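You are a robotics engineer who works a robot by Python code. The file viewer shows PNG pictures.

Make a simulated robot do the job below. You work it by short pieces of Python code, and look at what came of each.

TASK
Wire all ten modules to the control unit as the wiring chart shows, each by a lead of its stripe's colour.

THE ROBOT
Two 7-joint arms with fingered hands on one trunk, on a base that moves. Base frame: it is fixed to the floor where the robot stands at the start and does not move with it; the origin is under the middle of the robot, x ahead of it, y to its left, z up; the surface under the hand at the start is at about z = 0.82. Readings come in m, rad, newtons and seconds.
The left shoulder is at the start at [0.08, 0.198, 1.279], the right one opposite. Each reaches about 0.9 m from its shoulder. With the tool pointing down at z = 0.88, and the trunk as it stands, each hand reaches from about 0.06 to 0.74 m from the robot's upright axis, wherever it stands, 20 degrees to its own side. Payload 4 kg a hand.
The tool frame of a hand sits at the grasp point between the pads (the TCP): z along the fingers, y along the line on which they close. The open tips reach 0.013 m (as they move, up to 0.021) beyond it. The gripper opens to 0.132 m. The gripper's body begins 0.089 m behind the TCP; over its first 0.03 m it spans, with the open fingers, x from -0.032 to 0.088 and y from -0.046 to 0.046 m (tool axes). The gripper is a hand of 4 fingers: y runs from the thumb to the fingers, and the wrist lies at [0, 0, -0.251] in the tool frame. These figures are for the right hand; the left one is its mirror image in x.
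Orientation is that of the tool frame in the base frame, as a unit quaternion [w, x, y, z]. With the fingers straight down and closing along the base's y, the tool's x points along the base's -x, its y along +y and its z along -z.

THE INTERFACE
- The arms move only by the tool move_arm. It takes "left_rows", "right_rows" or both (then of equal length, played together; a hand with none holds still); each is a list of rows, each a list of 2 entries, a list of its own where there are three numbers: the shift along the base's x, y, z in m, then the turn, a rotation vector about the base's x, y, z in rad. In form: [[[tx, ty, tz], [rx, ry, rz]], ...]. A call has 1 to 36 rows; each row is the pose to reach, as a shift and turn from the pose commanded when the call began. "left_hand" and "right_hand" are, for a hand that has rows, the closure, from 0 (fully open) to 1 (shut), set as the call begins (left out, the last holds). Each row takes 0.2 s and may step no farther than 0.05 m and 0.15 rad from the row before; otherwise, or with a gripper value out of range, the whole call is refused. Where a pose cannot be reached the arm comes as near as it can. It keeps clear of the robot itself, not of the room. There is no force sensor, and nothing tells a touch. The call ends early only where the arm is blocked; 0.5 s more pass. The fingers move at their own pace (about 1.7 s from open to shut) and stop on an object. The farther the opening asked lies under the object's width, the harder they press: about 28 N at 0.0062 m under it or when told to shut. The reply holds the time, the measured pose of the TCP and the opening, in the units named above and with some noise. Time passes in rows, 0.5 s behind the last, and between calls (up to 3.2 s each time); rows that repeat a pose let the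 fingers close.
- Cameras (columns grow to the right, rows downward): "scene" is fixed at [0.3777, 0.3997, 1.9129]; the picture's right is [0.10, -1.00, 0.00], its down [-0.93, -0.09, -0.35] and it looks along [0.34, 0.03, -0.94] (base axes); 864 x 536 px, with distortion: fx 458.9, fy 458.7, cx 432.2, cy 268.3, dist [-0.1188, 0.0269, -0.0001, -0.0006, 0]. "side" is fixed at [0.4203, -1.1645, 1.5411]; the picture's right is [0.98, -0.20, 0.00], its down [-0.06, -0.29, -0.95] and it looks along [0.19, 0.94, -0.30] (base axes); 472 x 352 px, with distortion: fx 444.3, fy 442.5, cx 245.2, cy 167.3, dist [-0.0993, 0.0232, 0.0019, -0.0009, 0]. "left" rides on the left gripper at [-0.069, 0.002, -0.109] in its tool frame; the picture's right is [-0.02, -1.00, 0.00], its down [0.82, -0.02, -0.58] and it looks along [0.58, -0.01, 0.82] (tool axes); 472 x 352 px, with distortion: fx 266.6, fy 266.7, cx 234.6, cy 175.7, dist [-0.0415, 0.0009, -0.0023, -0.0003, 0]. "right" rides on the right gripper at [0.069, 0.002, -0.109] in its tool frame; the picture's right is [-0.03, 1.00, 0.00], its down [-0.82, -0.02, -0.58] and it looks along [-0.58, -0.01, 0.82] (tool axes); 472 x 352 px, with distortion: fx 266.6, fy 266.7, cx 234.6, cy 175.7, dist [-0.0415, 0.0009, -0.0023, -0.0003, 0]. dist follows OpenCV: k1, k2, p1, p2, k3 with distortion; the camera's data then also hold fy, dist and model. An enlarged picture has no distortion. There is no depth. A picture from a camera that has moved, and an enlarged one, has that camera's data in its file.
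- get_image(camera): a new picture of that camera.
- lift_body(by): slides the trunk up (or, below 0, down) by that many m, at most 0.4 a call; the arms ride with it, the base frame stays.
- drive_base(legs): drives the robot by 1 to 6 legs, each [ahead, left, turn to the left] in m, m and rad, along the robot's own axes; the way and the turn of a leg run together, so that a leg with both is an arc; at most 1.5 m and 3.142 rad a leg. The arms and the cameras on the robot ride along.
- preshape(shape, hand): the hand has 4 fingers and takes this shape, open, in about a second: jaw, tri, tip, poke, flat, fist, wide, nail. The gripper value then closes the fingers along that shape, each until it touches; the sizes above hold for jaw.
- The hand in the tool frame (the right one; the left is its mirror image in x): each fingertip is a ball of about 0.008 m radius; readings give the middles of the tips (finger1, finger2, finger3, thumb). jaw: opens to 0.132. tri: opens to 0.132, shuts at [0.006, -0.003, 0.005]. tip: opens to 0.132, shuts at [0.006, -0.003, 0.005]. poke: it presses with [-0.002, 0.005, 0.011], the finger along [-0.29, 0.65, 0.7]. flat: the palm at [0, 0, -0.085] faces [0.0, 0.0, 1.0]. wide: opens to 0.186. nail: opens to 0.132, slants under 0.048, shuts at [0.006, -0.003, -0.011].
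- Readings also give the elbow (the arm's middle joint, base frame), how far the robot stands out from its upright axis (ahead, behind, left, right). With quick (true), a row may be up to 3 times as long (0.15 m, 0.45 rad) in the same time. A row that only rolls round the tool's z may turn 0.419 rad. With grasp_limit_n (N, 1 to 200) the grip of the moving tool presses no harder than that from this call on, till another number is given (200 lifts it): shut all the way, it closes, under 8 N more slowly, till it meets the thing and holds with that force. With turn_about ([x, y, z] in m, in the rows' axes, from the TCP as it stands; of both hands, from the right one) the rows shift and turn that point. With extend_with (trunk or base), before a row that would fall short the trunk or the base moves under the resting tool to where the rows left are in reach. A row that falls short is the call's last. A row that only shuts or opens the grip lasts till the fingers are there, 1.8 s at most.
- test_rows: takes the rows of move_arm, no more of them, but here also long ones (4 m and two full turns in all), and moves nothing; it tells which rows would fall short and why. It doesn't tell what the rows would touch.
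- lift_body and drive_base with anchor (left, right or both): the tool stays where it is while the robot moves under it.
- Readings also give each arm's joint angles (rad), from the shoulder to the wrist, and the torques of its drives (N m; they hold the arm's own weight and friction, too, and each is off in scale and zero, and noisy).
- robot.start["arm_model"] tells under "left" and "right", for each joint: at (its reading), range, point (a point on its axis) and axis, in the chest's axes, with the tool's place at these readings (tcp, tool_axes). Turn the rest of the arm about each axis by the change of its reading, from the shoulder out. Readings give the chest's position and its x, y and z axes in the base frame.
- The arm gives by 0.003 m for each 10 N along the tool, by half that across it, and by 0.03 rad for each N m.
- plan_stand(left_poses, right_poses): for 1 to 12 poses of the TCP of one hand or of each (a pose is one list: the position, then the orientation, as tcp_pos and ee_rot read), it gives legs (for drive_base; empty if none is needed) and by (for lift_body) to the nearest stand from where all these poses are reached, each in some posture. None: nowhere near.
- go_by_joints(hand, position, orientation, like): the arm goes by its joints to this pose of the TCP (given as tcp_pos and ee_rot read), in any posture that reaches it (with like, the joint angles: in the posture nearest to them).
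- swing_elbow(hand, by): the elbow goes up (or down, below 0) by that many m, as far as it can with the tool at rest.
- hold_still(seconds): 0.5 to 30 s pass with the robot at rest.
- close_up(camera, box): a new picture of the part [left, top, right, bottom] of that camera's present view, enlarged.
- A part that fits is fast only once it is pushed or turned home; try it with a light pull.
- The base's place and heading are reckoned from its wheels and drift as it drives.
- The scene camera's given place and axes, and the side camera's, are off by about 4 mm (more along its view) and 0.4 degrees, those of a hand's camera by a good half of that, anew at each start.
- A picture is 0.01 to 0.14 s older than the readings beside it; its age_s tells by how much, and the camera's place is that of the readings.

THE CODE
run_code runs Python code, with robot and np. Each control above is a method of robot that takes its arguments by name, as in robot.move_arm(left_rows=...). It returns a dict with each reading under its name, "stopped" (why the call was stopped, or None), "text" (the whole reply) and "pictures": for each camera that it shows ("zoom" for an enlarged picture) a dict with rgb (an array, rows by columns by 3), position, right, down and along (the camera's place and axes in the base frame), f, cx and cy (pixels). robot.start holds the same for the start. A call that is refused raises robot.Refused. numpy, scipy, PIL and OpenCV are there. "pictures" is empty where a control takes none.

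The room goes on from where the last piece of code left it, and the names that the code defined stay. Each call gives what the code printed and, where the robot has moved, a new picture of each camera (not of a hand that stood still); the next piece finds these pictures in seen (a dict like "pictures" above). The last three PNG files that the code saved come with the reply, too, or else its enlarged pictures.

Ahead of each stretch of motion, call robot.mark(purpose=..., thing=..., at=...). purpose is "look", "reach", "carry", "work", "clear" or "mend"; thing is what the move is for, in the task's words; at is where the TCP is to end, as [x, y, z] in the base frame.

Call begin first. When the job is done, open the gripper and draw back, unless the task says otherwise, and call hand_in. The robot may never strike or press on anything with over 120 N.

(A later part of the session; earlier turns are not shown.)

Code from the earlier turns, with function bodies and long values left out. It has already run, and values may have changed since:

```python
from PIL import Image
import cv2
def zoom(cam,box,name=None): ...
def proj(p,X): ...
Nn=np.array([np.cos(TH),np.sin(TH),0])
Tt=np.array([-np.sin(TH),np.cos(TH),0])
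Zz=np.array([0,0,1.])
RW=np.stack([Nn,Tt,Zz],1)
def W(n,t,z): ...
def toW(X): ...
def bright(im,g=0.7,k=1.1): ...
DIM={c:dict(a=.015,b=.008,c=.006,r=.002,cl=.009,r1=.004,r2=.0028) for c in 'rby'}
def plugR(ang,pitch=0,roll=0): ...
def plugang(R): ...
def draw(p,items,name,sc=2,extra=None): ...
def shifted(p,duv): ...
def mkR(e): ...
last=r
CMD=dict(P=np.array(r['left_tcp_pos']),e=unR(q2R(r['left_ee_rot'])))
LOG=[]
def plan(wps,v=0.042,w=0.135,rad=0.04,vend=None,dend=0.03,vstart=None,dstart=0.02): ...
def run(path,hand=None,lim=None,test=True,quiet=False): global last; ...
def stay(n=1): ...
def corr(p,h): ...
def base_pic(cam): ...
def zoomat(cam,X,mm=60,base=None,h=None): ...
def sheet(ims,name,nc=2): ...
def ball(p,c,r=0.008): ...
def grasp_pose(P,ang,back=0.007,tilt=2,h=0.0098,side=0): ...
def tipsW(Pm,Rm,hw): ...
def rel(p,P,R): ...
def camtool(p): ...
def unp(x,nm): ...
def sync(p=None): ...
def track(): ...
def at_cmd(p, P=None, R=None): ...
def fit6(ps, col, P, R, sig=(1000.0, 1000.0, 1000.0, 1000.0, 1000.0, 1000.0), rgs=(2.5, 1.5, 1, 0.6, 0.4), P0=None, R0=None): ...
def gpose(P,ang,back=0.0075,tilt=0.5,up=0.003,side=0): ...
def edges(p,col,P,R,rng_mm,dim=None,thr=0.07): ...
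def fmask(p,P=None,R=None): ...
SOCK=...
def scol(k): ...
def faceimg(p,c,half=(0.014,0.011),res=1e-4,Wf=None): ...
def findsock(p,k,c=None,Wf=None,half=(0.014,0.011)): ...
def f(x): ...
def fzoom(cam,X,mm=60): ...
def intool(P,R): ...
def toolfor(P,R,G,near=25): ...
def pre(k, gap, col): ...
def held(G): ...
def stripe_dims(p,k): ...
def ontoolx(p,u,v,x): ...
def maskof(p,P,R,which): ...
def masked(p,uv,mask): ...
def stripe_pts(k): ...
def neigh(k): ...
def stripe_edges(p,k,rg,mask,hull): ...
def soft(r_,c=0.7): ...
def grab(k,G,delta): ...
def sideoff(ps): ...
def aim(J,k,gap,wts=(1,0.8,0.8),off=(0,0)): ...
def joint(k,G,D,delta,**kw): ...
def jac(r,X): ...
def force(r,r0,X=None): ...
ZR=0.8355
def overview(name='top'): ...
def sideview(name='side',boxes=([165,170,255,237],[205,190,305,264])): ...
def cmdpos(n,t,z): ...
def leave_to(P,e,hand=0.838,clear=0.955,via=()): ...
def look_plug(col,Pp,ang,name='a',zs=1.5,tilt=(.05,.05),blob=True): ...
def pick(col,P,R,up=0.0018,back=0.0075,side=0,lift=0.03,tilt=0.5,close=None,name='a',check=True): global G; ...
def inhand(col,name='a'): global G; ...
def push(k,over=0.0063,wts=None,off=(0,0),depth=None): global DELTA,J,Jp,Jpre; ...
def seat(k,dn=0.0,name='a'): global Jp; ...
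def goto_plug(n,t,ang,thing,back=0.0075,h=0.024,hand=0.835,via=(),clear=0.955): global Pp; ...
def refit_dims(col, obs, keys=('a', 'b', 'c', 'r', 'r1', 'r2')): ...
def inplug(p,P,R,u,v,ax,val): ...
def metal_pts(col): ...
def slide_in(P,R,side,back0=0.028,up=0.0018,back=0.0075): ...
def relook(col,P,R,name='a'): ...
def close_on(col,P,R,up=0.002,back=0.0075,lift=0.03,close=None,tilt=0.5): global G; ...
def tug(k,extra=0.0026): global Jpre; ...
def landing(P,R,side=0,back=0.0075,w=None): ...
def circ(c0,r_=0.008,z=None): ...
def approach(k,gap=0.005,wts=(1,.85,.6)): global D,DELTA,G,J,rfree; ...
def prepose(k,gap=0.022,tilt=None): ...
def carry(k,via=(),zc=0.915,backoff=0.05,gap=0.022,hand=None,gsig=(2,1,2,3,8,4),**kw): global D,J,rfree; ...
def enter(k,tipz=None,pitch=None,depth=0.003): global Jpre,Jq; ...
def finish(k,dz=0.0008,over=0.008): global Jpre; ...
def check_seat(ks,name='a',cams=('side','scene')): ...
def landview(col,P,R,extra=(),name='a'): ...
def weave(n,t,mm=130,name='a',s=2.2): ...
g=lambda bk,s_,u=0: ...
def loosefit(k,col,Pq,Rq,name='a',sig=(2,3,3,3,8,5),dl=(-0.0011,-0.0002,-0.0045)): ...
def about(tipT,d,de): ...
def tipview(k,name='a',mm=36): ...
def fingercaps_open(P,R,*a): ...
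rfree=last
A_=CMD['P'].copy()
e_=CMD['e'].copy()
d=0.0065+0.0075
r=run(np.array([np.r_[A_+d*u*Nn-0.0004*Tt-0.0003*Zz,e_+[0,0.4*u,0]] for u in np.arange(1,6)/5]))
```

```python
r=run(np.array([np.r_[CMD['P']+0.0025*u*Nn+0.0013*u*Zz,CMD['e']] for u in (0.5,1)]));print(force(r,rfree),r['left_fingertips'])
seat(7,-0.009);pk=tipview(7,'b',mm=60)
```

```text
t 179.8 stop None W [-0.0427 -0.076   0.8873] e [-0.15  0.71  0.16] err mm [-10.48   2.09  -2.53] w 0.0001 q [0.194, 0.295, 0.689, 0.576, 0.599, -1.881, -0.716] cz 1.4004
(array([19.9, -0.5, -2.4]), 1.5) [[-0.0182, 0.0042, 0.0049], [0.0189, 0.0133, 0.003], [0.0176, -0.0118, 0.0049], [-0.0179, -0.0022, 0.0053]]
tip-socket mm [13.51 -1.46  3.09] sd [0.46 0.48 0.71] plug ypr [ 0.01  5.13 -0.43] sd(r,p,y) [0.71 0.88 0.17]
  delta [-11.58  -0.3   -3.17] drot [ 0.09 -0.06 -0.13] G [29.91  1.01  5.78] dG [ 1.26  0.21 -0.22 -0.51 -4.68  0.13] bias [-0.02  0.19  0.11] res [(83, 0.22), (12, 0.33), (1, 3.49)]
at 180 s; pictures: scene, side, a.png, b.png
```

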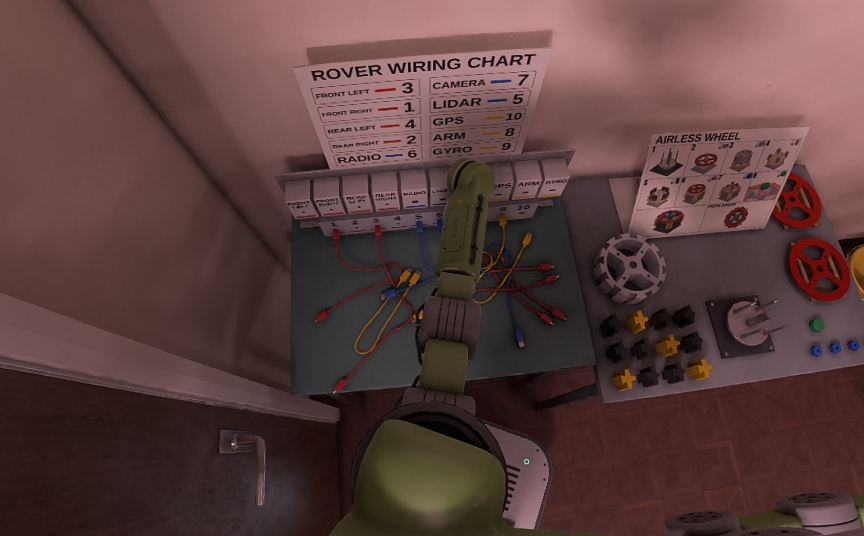

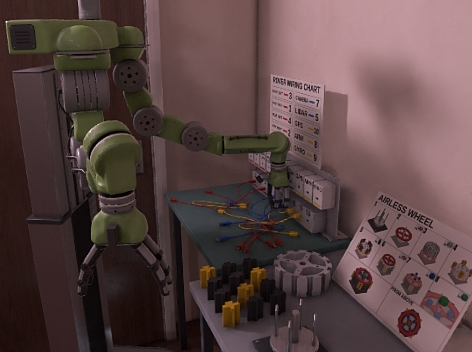

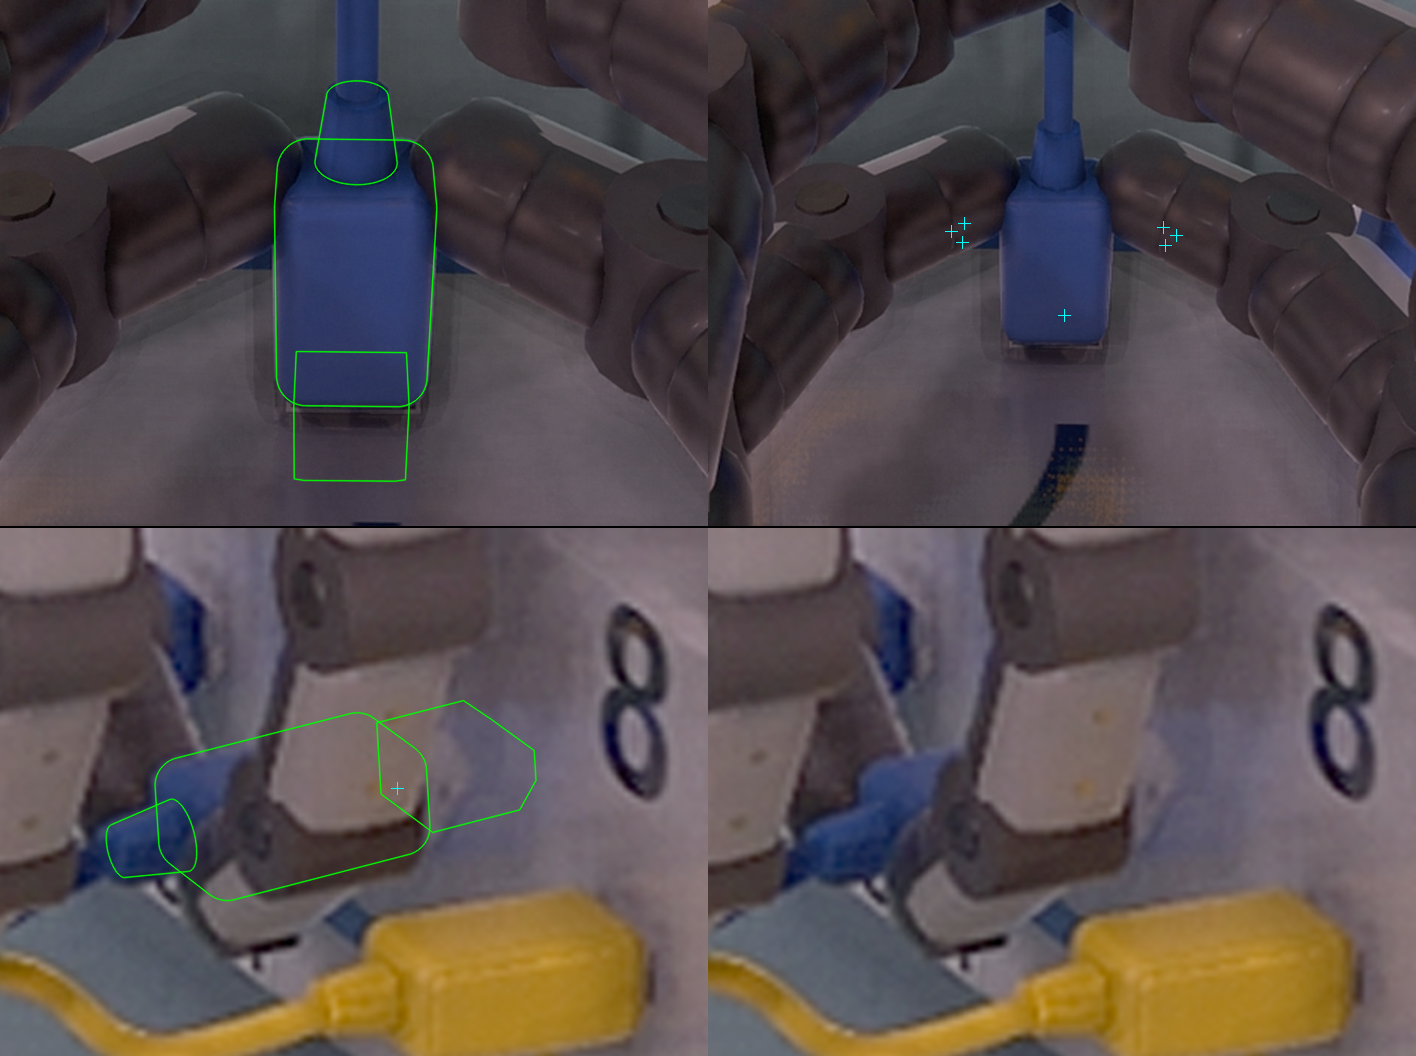

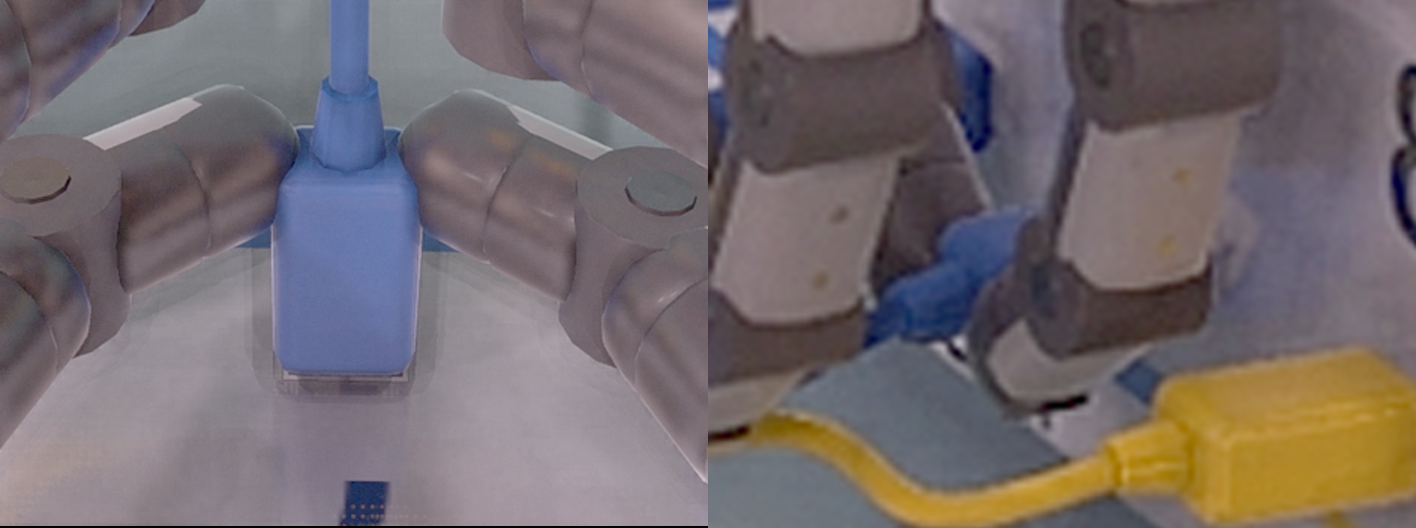

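```python
DELTA=np.array([-0.001,-0.0003,-0.0028]);tug(7,extra=0.002); ps=overview()
```

```text
pull 12.6 (array([-1.7, -1.7,  0.4]), 1.2)
tip-socket mm [12.9  -0.99  1.02] sd [0.4  0.48 0.64] plug ypr [ 0.55  0.56 -0.29] sd(r,p,y) [0.69 0.81 0.16]
  delta [-0.14 -0.3  -2.55] drot [-0.1   0.12  0.08] G [30.39  0.88  5.99] dG [ 0.17 -0.12  0.21  0.34  3.99  0.34] bias [-0.17 -0.1   0.1 ] res [(79, 0.21), (11, 0.29), (1, 1.23)]
moved out by 0.61
at 181 s; pictures: scene, right, side, top.png
```

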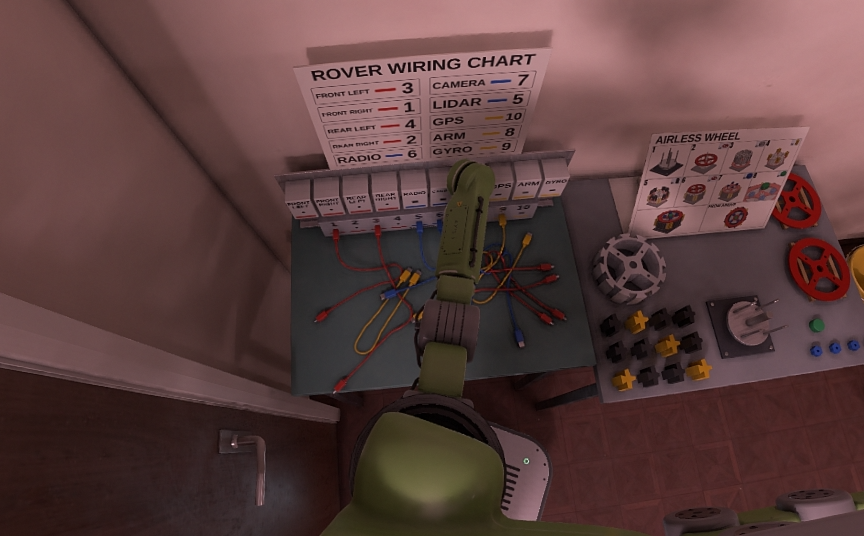

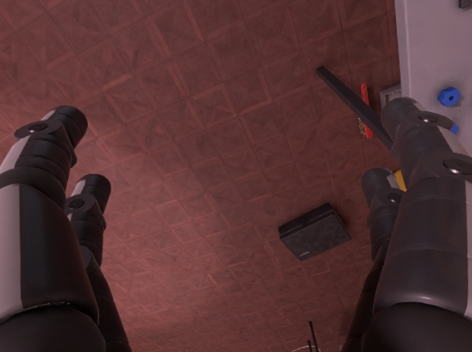

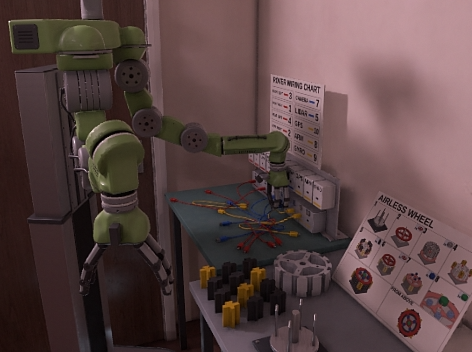

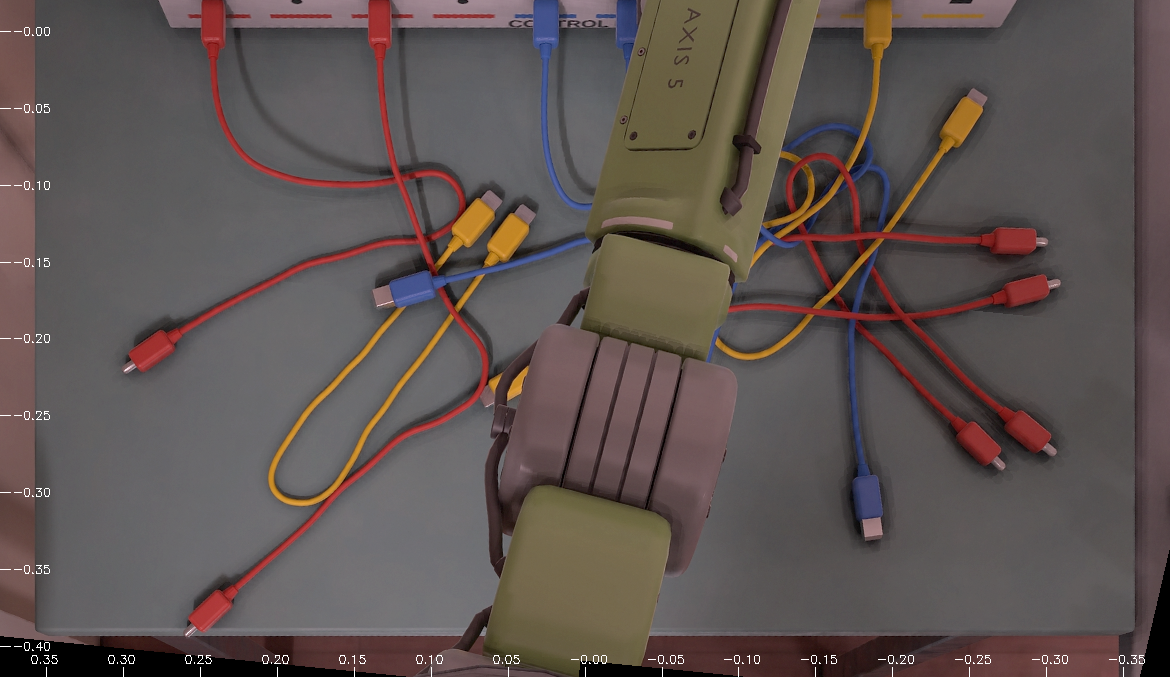

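```python
check_seat([8,9],'a',cams=('side',))
ims=[]
for k in (8,9):
    p=fzoom('side',W(*SOCK[k])-0.012*Nn,30);u=proj(shifted(p,sideoff(p)),W(*SOCK[k])-0.012*Nn)[0];im=bright(p['rgb'],.7);x0,y0=int(u[0]-59),int(u[1]-44)
    ims.append(cv2.resize(im[max(y0,0):y0+88,max(x0,0):x0+118],(708,528),interpolation=cv2.INTER_CUBIC))
b=at_cmd(base_pic('left'))
for k in (9,5):
    try: ims.append(cv2.resize(bright(zoomat('left',W(*SOCK[k])-0.012*Nn,50,b)['rgb'],.7),(708,528)))
    except Exception as e: print(e)
sheet(ims,'b')
```

```text
8 front gap mm 0.74 t,z [0.  0.1] [-0.2 -0.4  0.1] 0.1 64 0.26
9 front gap mm 0.16 t,z [0. 0.] [-0.2  0.4 -0.1] 0.1 65 0.28
at 181 s; pictures: a.png, b.png
```

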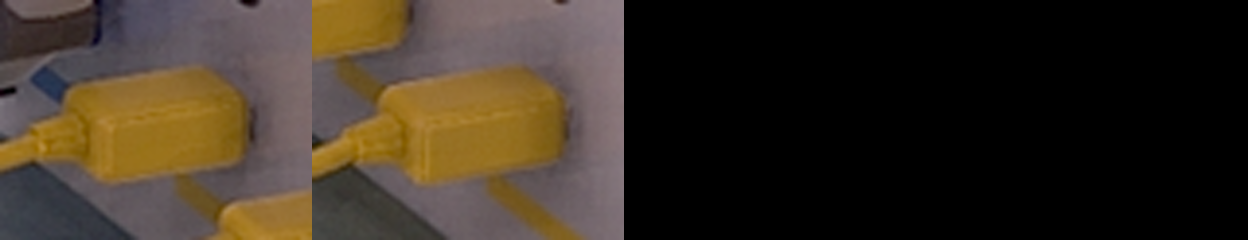

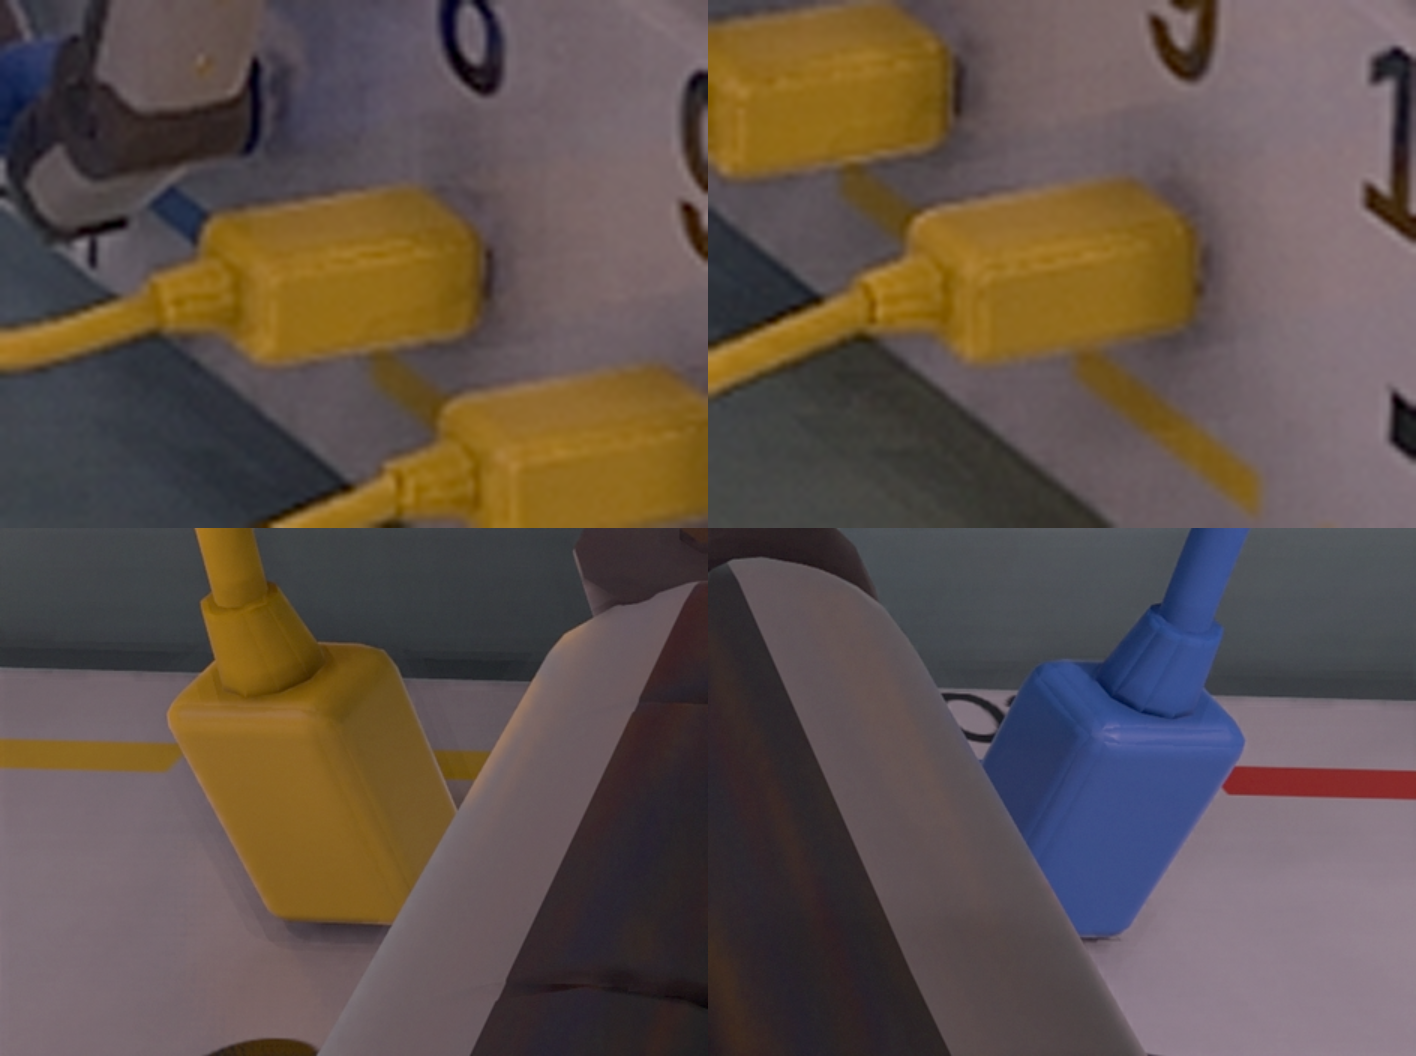

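```python
def fixedfit(col,n,t,ang,z=None,sig=(1e3,1e3,4,10,10,1e3),name='a',mm=110,lands=(),rgs=(4,3,2,1.5,1,1),cams=('scene','side')):
    P=W(n,t,z or ZR+0.0062);pp=[fzoom(c,P,70) for c in cams]
    P,R,inf=fit6(pp,col,P,plugR(ang),sig=sig,rgs=rgs);print(toW(P),plugang(R).round(1),inf)
    ims=[]
    for c in ('scene','side'):
        p=fzoom(c,P-0.015*R[:,0],mm);p['rgb']=bright(p['rgb'],.7);ex=[]
        for bk,sd in lands: ex+=[circ(t_) for t_ in landing(P,R,side=sd,back=bk,w=0.019)]
        ims.append(draw(p,[(col,P,R)],None,1.0 if c=='scene' else 1.8,ex))
    h=max(i.shape[0] for i in ims);Image.fromarray(np.concatenate([np.pad(i,((0,h-i.shape[0]),(0,0),(0,0))) for i in ims],1)).save(name+'.png');return P,R
Pb,Rb=fixedfit('b',-0.167,0.113,103,z=ZR+0.011,lands=[(0.003,0)],mm=150)
```

```text
[-0.1699  0.1114  0.8481] [104.9  -5.7   0.8] {'med': 0.26, 'n': 159, 'sd': [0.09, 0.11, 0.23, 1.94, 1.29, 0.56]}
at 181 s; pictures: a.png
```

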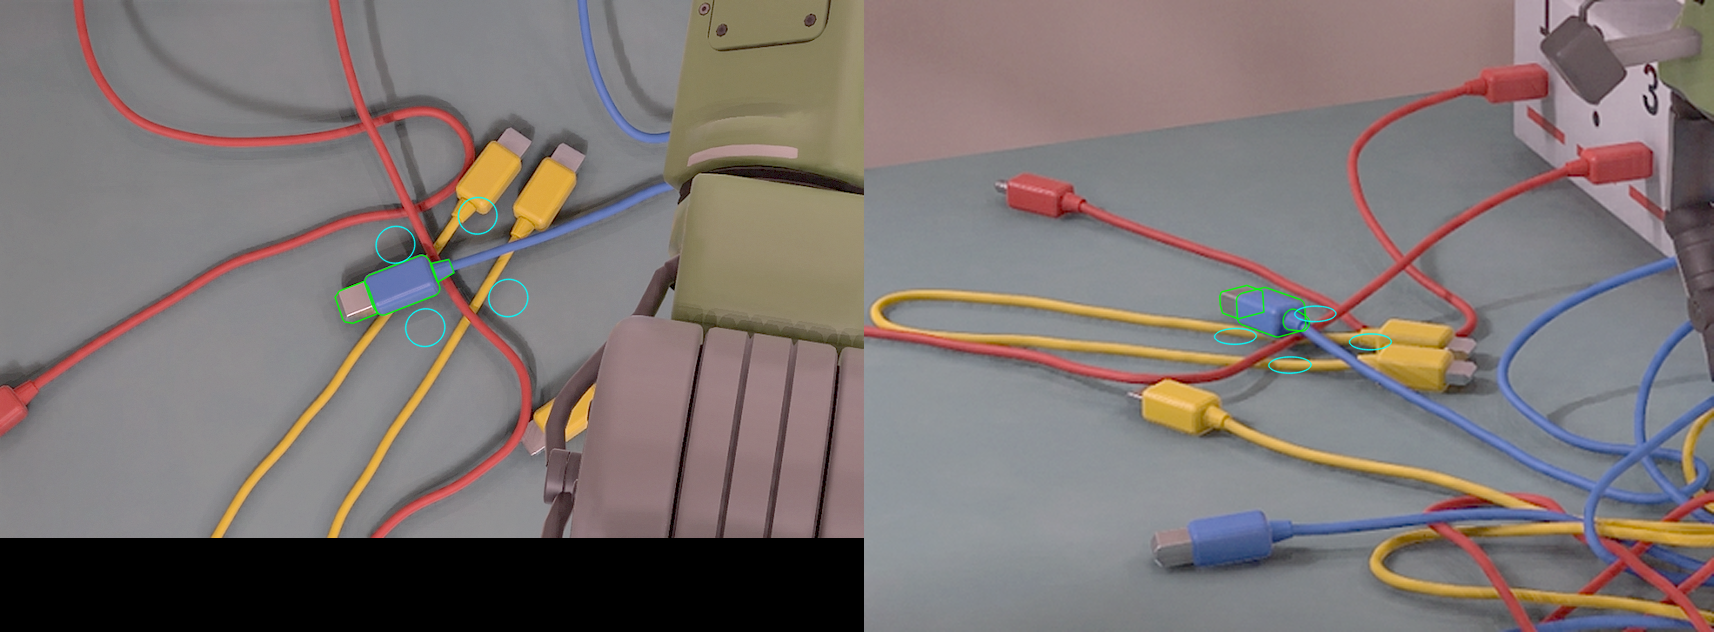

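```python
goto_plug(-0.1699,0.1114,102,'blue plug for module LIDAR',back=0.002,hand=0.845,h=0.032)
Pb,Rb=look_plug('b',cmdpos(-0.1699,0.1114,0.8481),105,zs=1.5,tilt=(3,8))
check_seat([7,8],'b')
```

```text
23 rows
t 186.9 stop None W [-0.1662  0.0941  0.8835] e [102.13   0.89  -0.1 ] err mm [-1.47  1.96  0.36] w 0.0205 q [0.546, -0.456, 1.22, 0.846, 0.63, -1.967, 0.759] cz 1.4053
plug [-0.1658  0.1109  0.8504] [104.77  -3.82   3.74] {'med': 0.39, 'n': 137, 'sd': [0.08, 0.38, 0.65, 0.72, 1.33, 0.16]}
7 front gap mm 0.08 t,z [-0.7  0.2] [ 0.5 -0.2 -1.8] 0.13 161 0.12
8 front gap mm 0.7 t,z [-0.1  0.2] [-0.5 -0.3 -0.6] 0.23 165 0.12
at 187 s; pictures: scene, left, side, a.png, b.png
```

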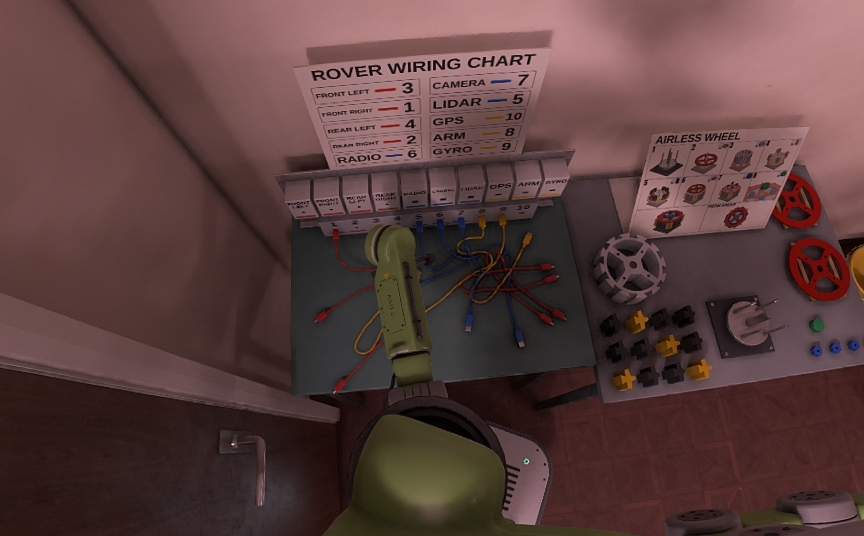

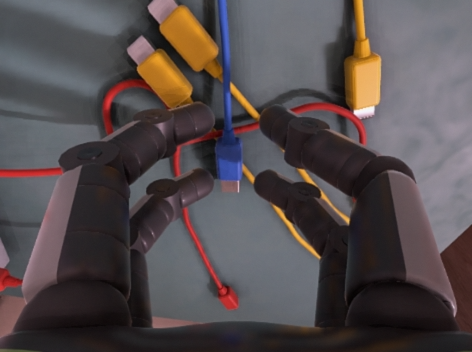

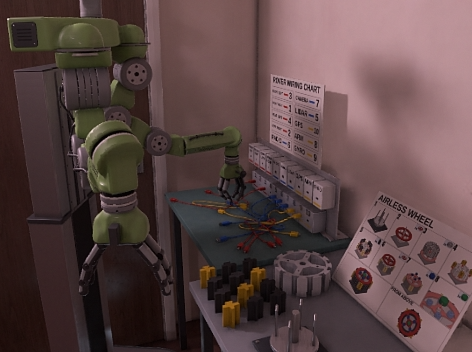

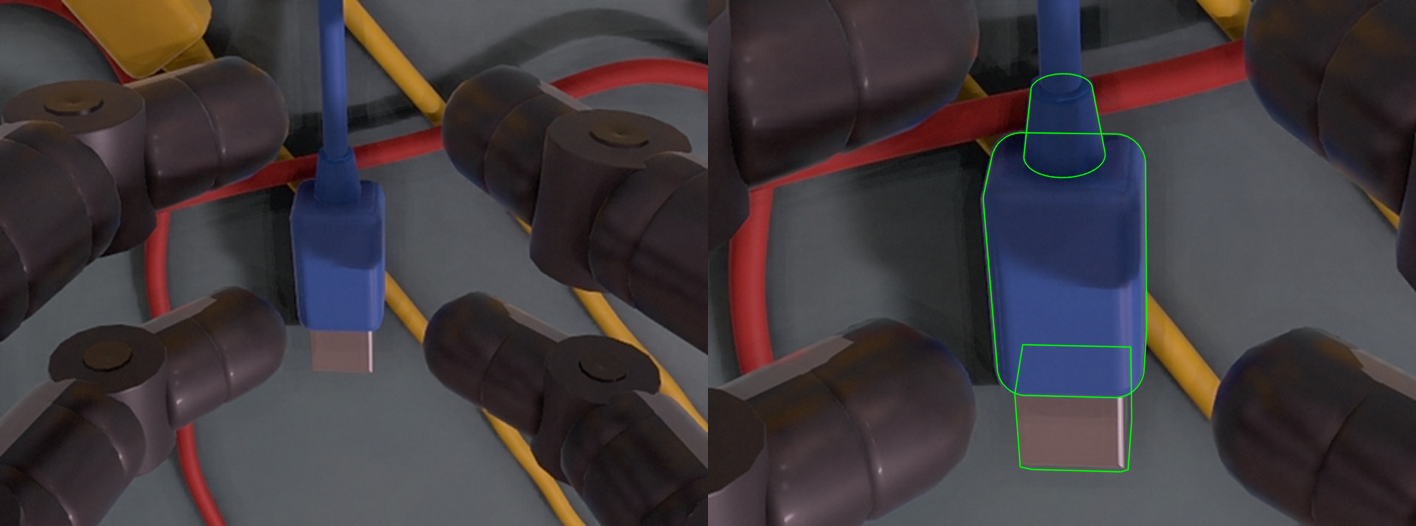

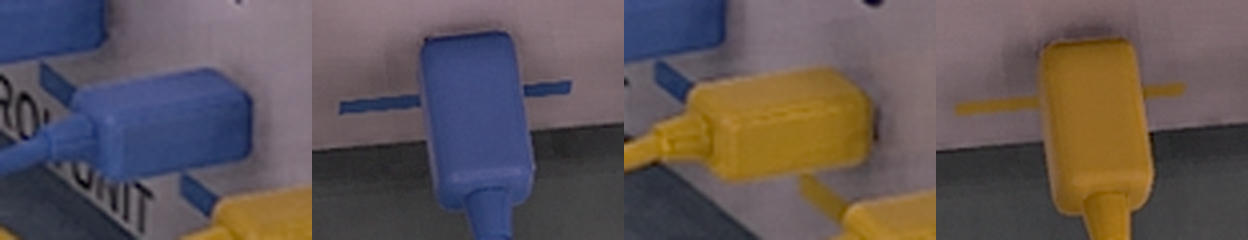

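```python
Pg,eg=gpose(Pb,102.5,back=0.0035,up=0.0012,side=0.0008,tilt=-1.5)
pw=at_cmd(zoom('left',[95,0,375,250]));draw(pw,[('b',Pb,Rb)],'b',2,[circ(t) for t in tipsW(Pg,mkR(eg),last['left_width']/2+0.008)])
r0=last;robot.mark(purpose='reach',thing='blue plug for module LIDAR',at=Pg.tolist())
r=run(plan([(Pg+0.012*Zz,eg),(Pg,eg)],v=0.008,vend=0.005,dend=0.006,rad=0.006),quiet=True);print('down',force(r,r0,Pg),r['left_width'])
Pb,Rb=relook('b',Pb,Rb)
```

```text
down (array([ 0.1,  0.1, -2.5]), 2.8) 0.0205
pinch in plug [-3.72  0.18  1.32] [-0.1666  0.1109  0.8501] [103.5  -3.    3.6] {'med': 0.37, 'n': 131, 'sd': [0.06, 0.22, 0.31, 0.27, 0.61, 0.15]}
at 189 s; pictures: scene, left, side, b.png, a.png
```

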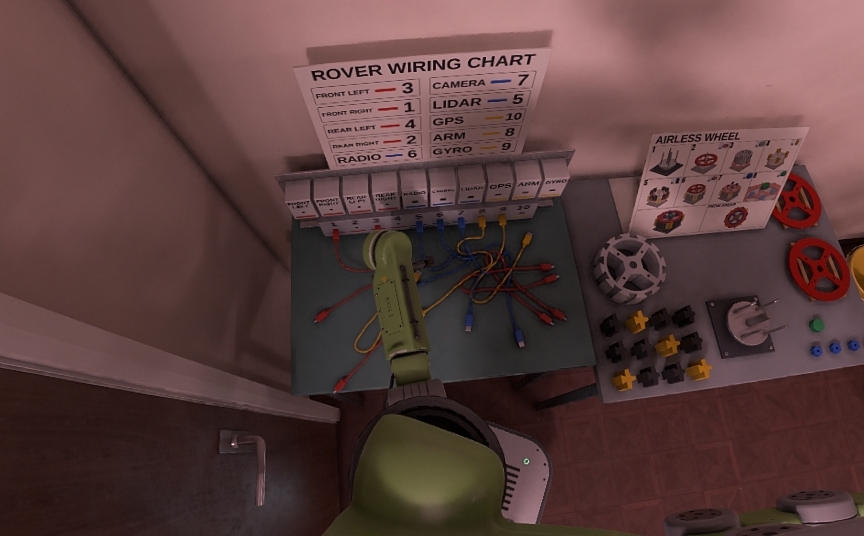

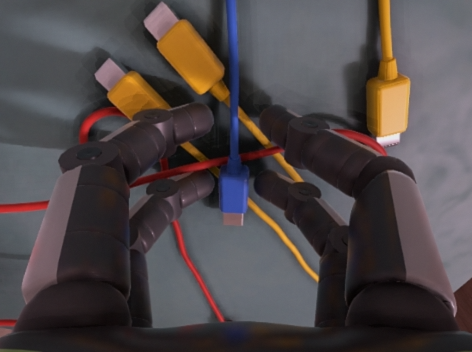

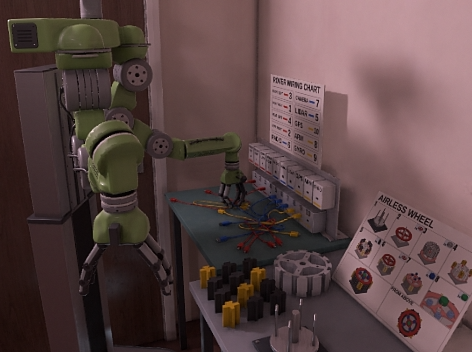

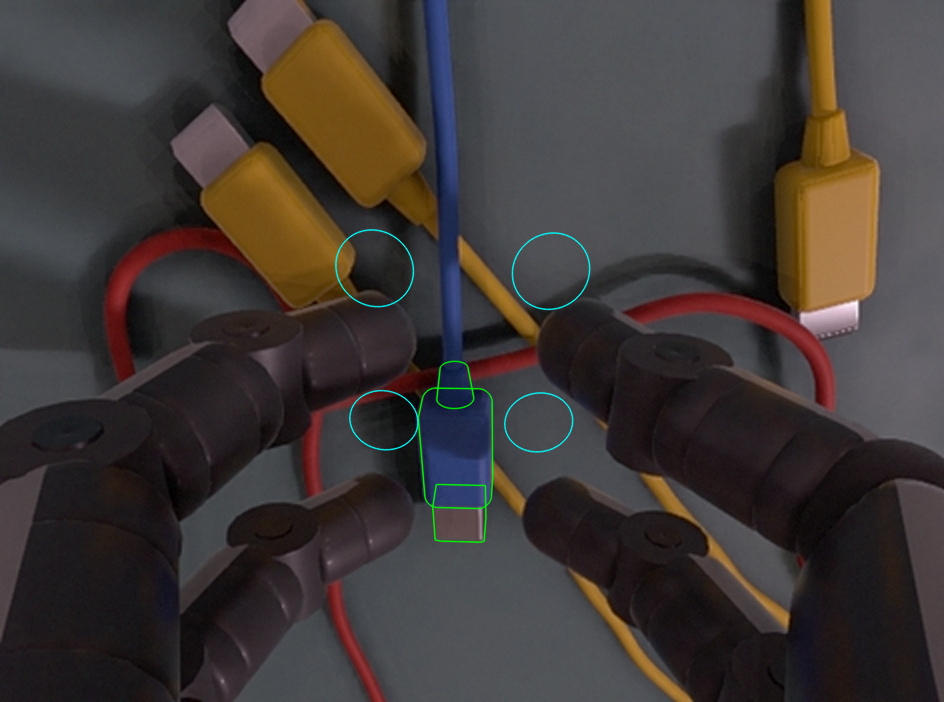

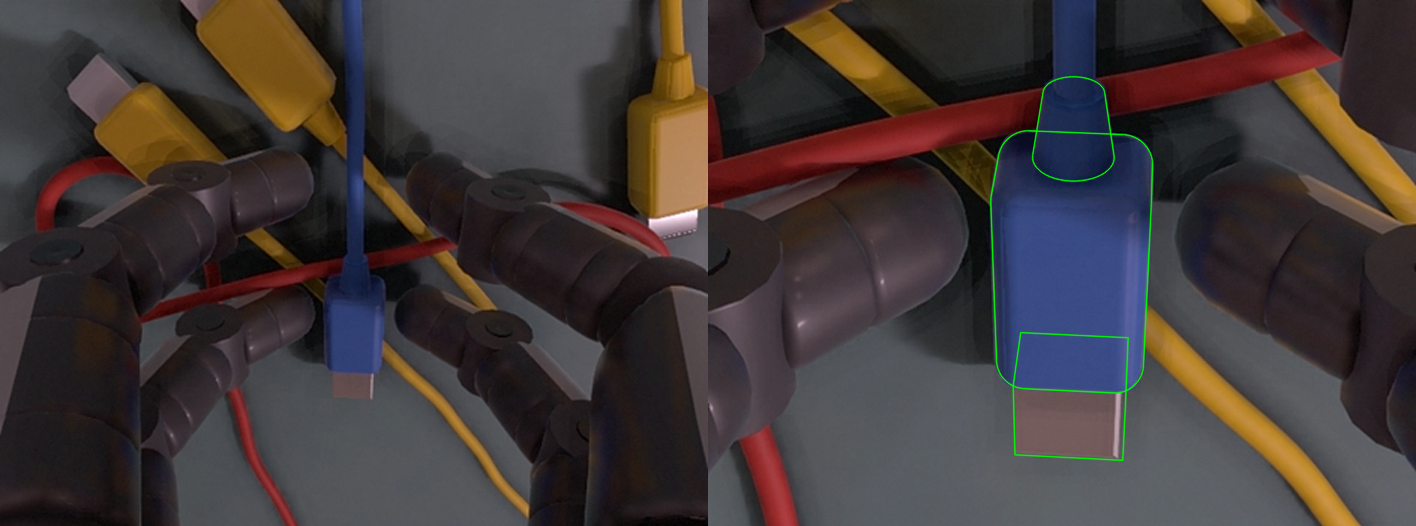

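```python
robot.mark(purpose='carry',thing='blue plug to module LIDAR',at=(CMD['P']+0.03*Zz).tolist())
close_on('b',Pb,Rb,up=0.0009,back=0.0045,lift=0.03,tilt=-1.5); inhand('b'); sideview()
```

```text
t 190.5 stop None W [-0.1614  0.0902  0.8857] e [103.36  -1.37  -0.2 ] err mm [-0.01  1.11 -0.74] w 0.0111 q [0.56, -0.454, 1.23, 0.852, 0.674, -1.979, 0.773] cz 1.4023
G [22.18 -0.04  5.37] ypr [ 0.21 -3.08  0.98] {'med': 0.16, 'n': 75, 'sd': [0.1, 0.36, 0.54, 0.81, 1.07, 0.17]} [[-0.0189, 0.0049, 0.0023], [0.0178, 0.0131, 0.0035], [0.018, -0.013, 0.0053], [-0.0181, -0.0086, 0.0021]]
at 190 s; pictures: scene, left, side, a.png, side.png
```

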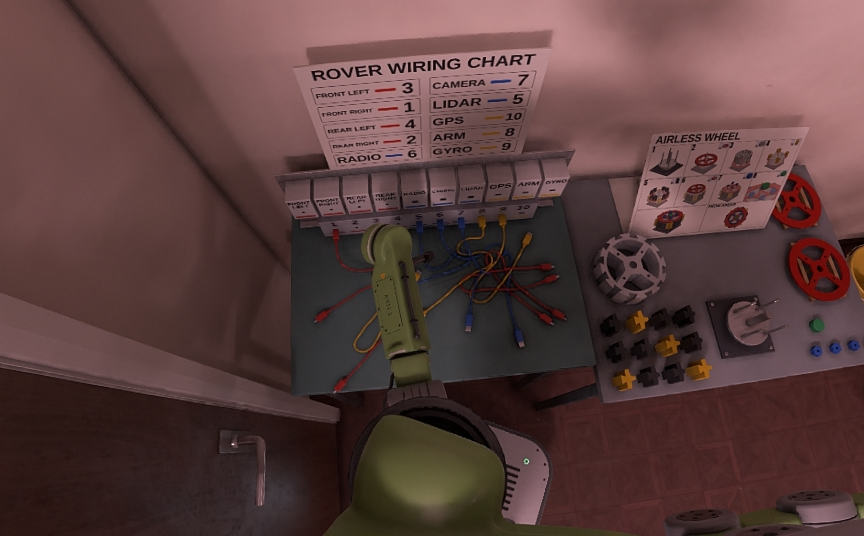

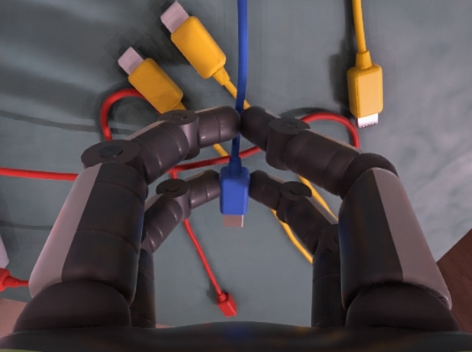

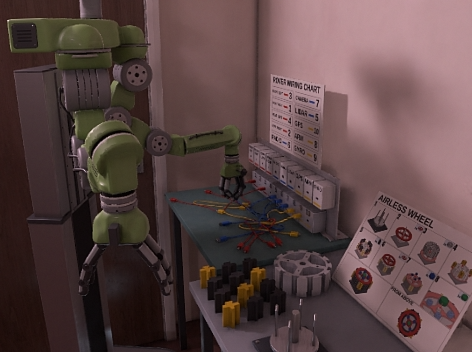

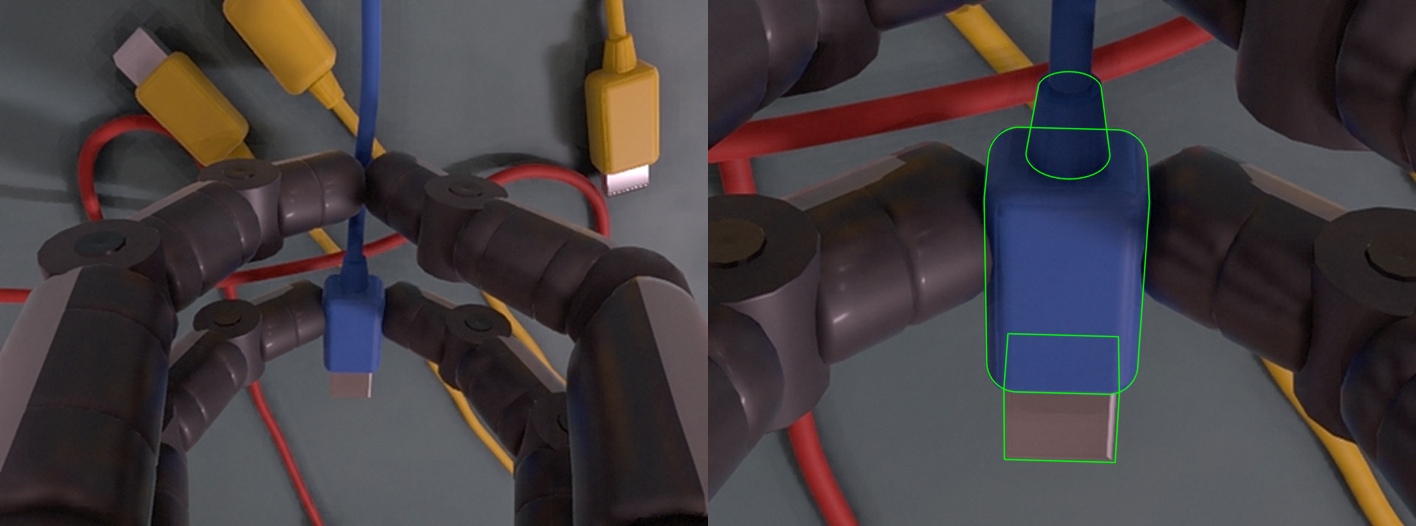

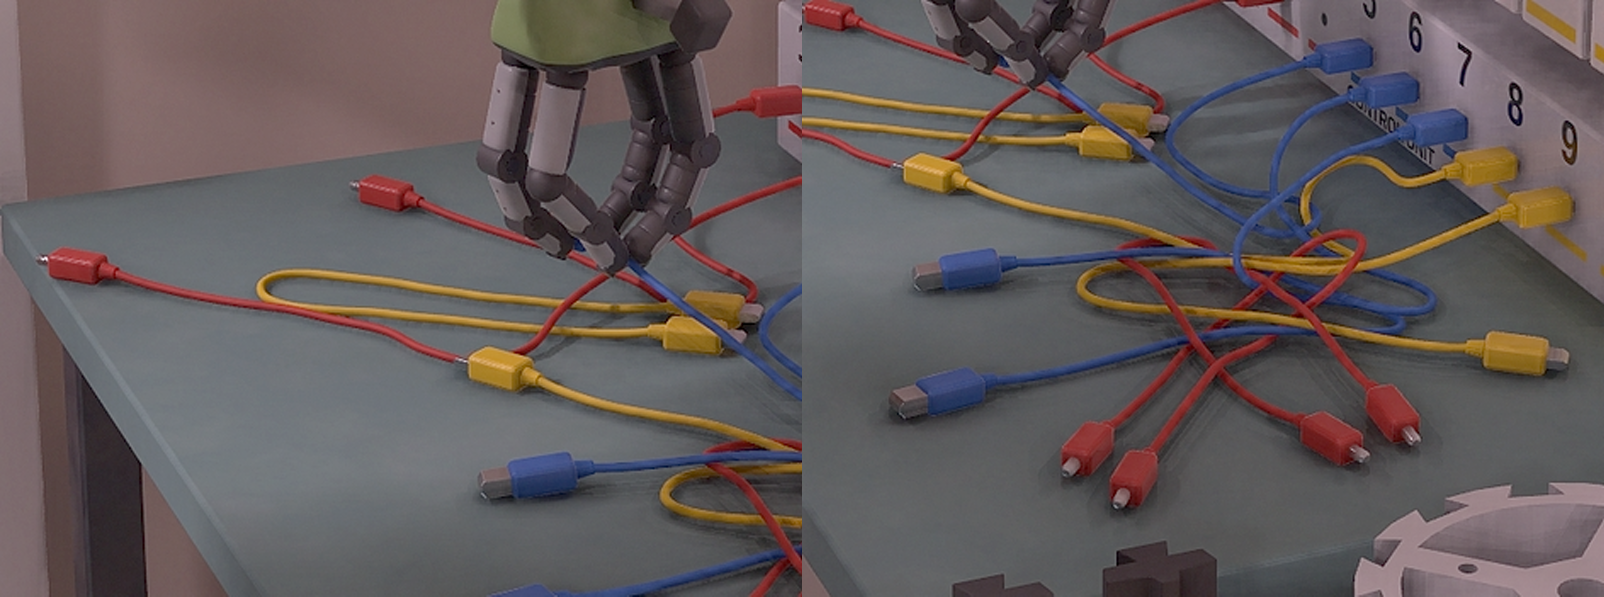

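```python
DELTA=np.array([-0.001,-0.0003,-0.004])
carry('LIDAR',via=[(W(-0.165,0.02,0.955),[60,0.5,0])],backoff=0.05,zc=0.99,gsig=(1.5,.7,1,2,6,3)); sideview(boxes=([200,150,300,224],[205,190,305,264]))
```

```text
20 rows
t 194.9 stop None W [-0.0709 -0.0953  0.9956] e [-0.25  1.52 -0.95] err mm [-0.41  0.29  0.65] w 0.0085 q [0.148, 0.065, 1.086, 0.709, 0.852, -2.302, -0.429] cz 1.3985
[[-0.0181, 0.0112, 0.0051], [0.0183, 0.0128, 0.0057], [0.0179, -0.014, 0.0061], [-0.0176, -0.0118, 0.0052]]
tip-socket mm [-22.27   0.13   2.52] sd [0.34 0.15 0.52] plug ypr [-0.08  4.47  0.34] sd(r,p,y) [0.75 0.86 0.18]
  delta [-0.54 -0.28 -2.95] drot [-0.04 -0.16  0.07] G [21.49 -0.16  6.07] dG [-0.69 -0.12  0.7   0.38 -4.31 -0.12] bias [-0.52 -0.04 -0.14] res [(78, 0.18), (14, 0.06), (26, 0.23), (2, 0.1)]
at 195 s; pictures: scene, left, side, a.png, side.png
```

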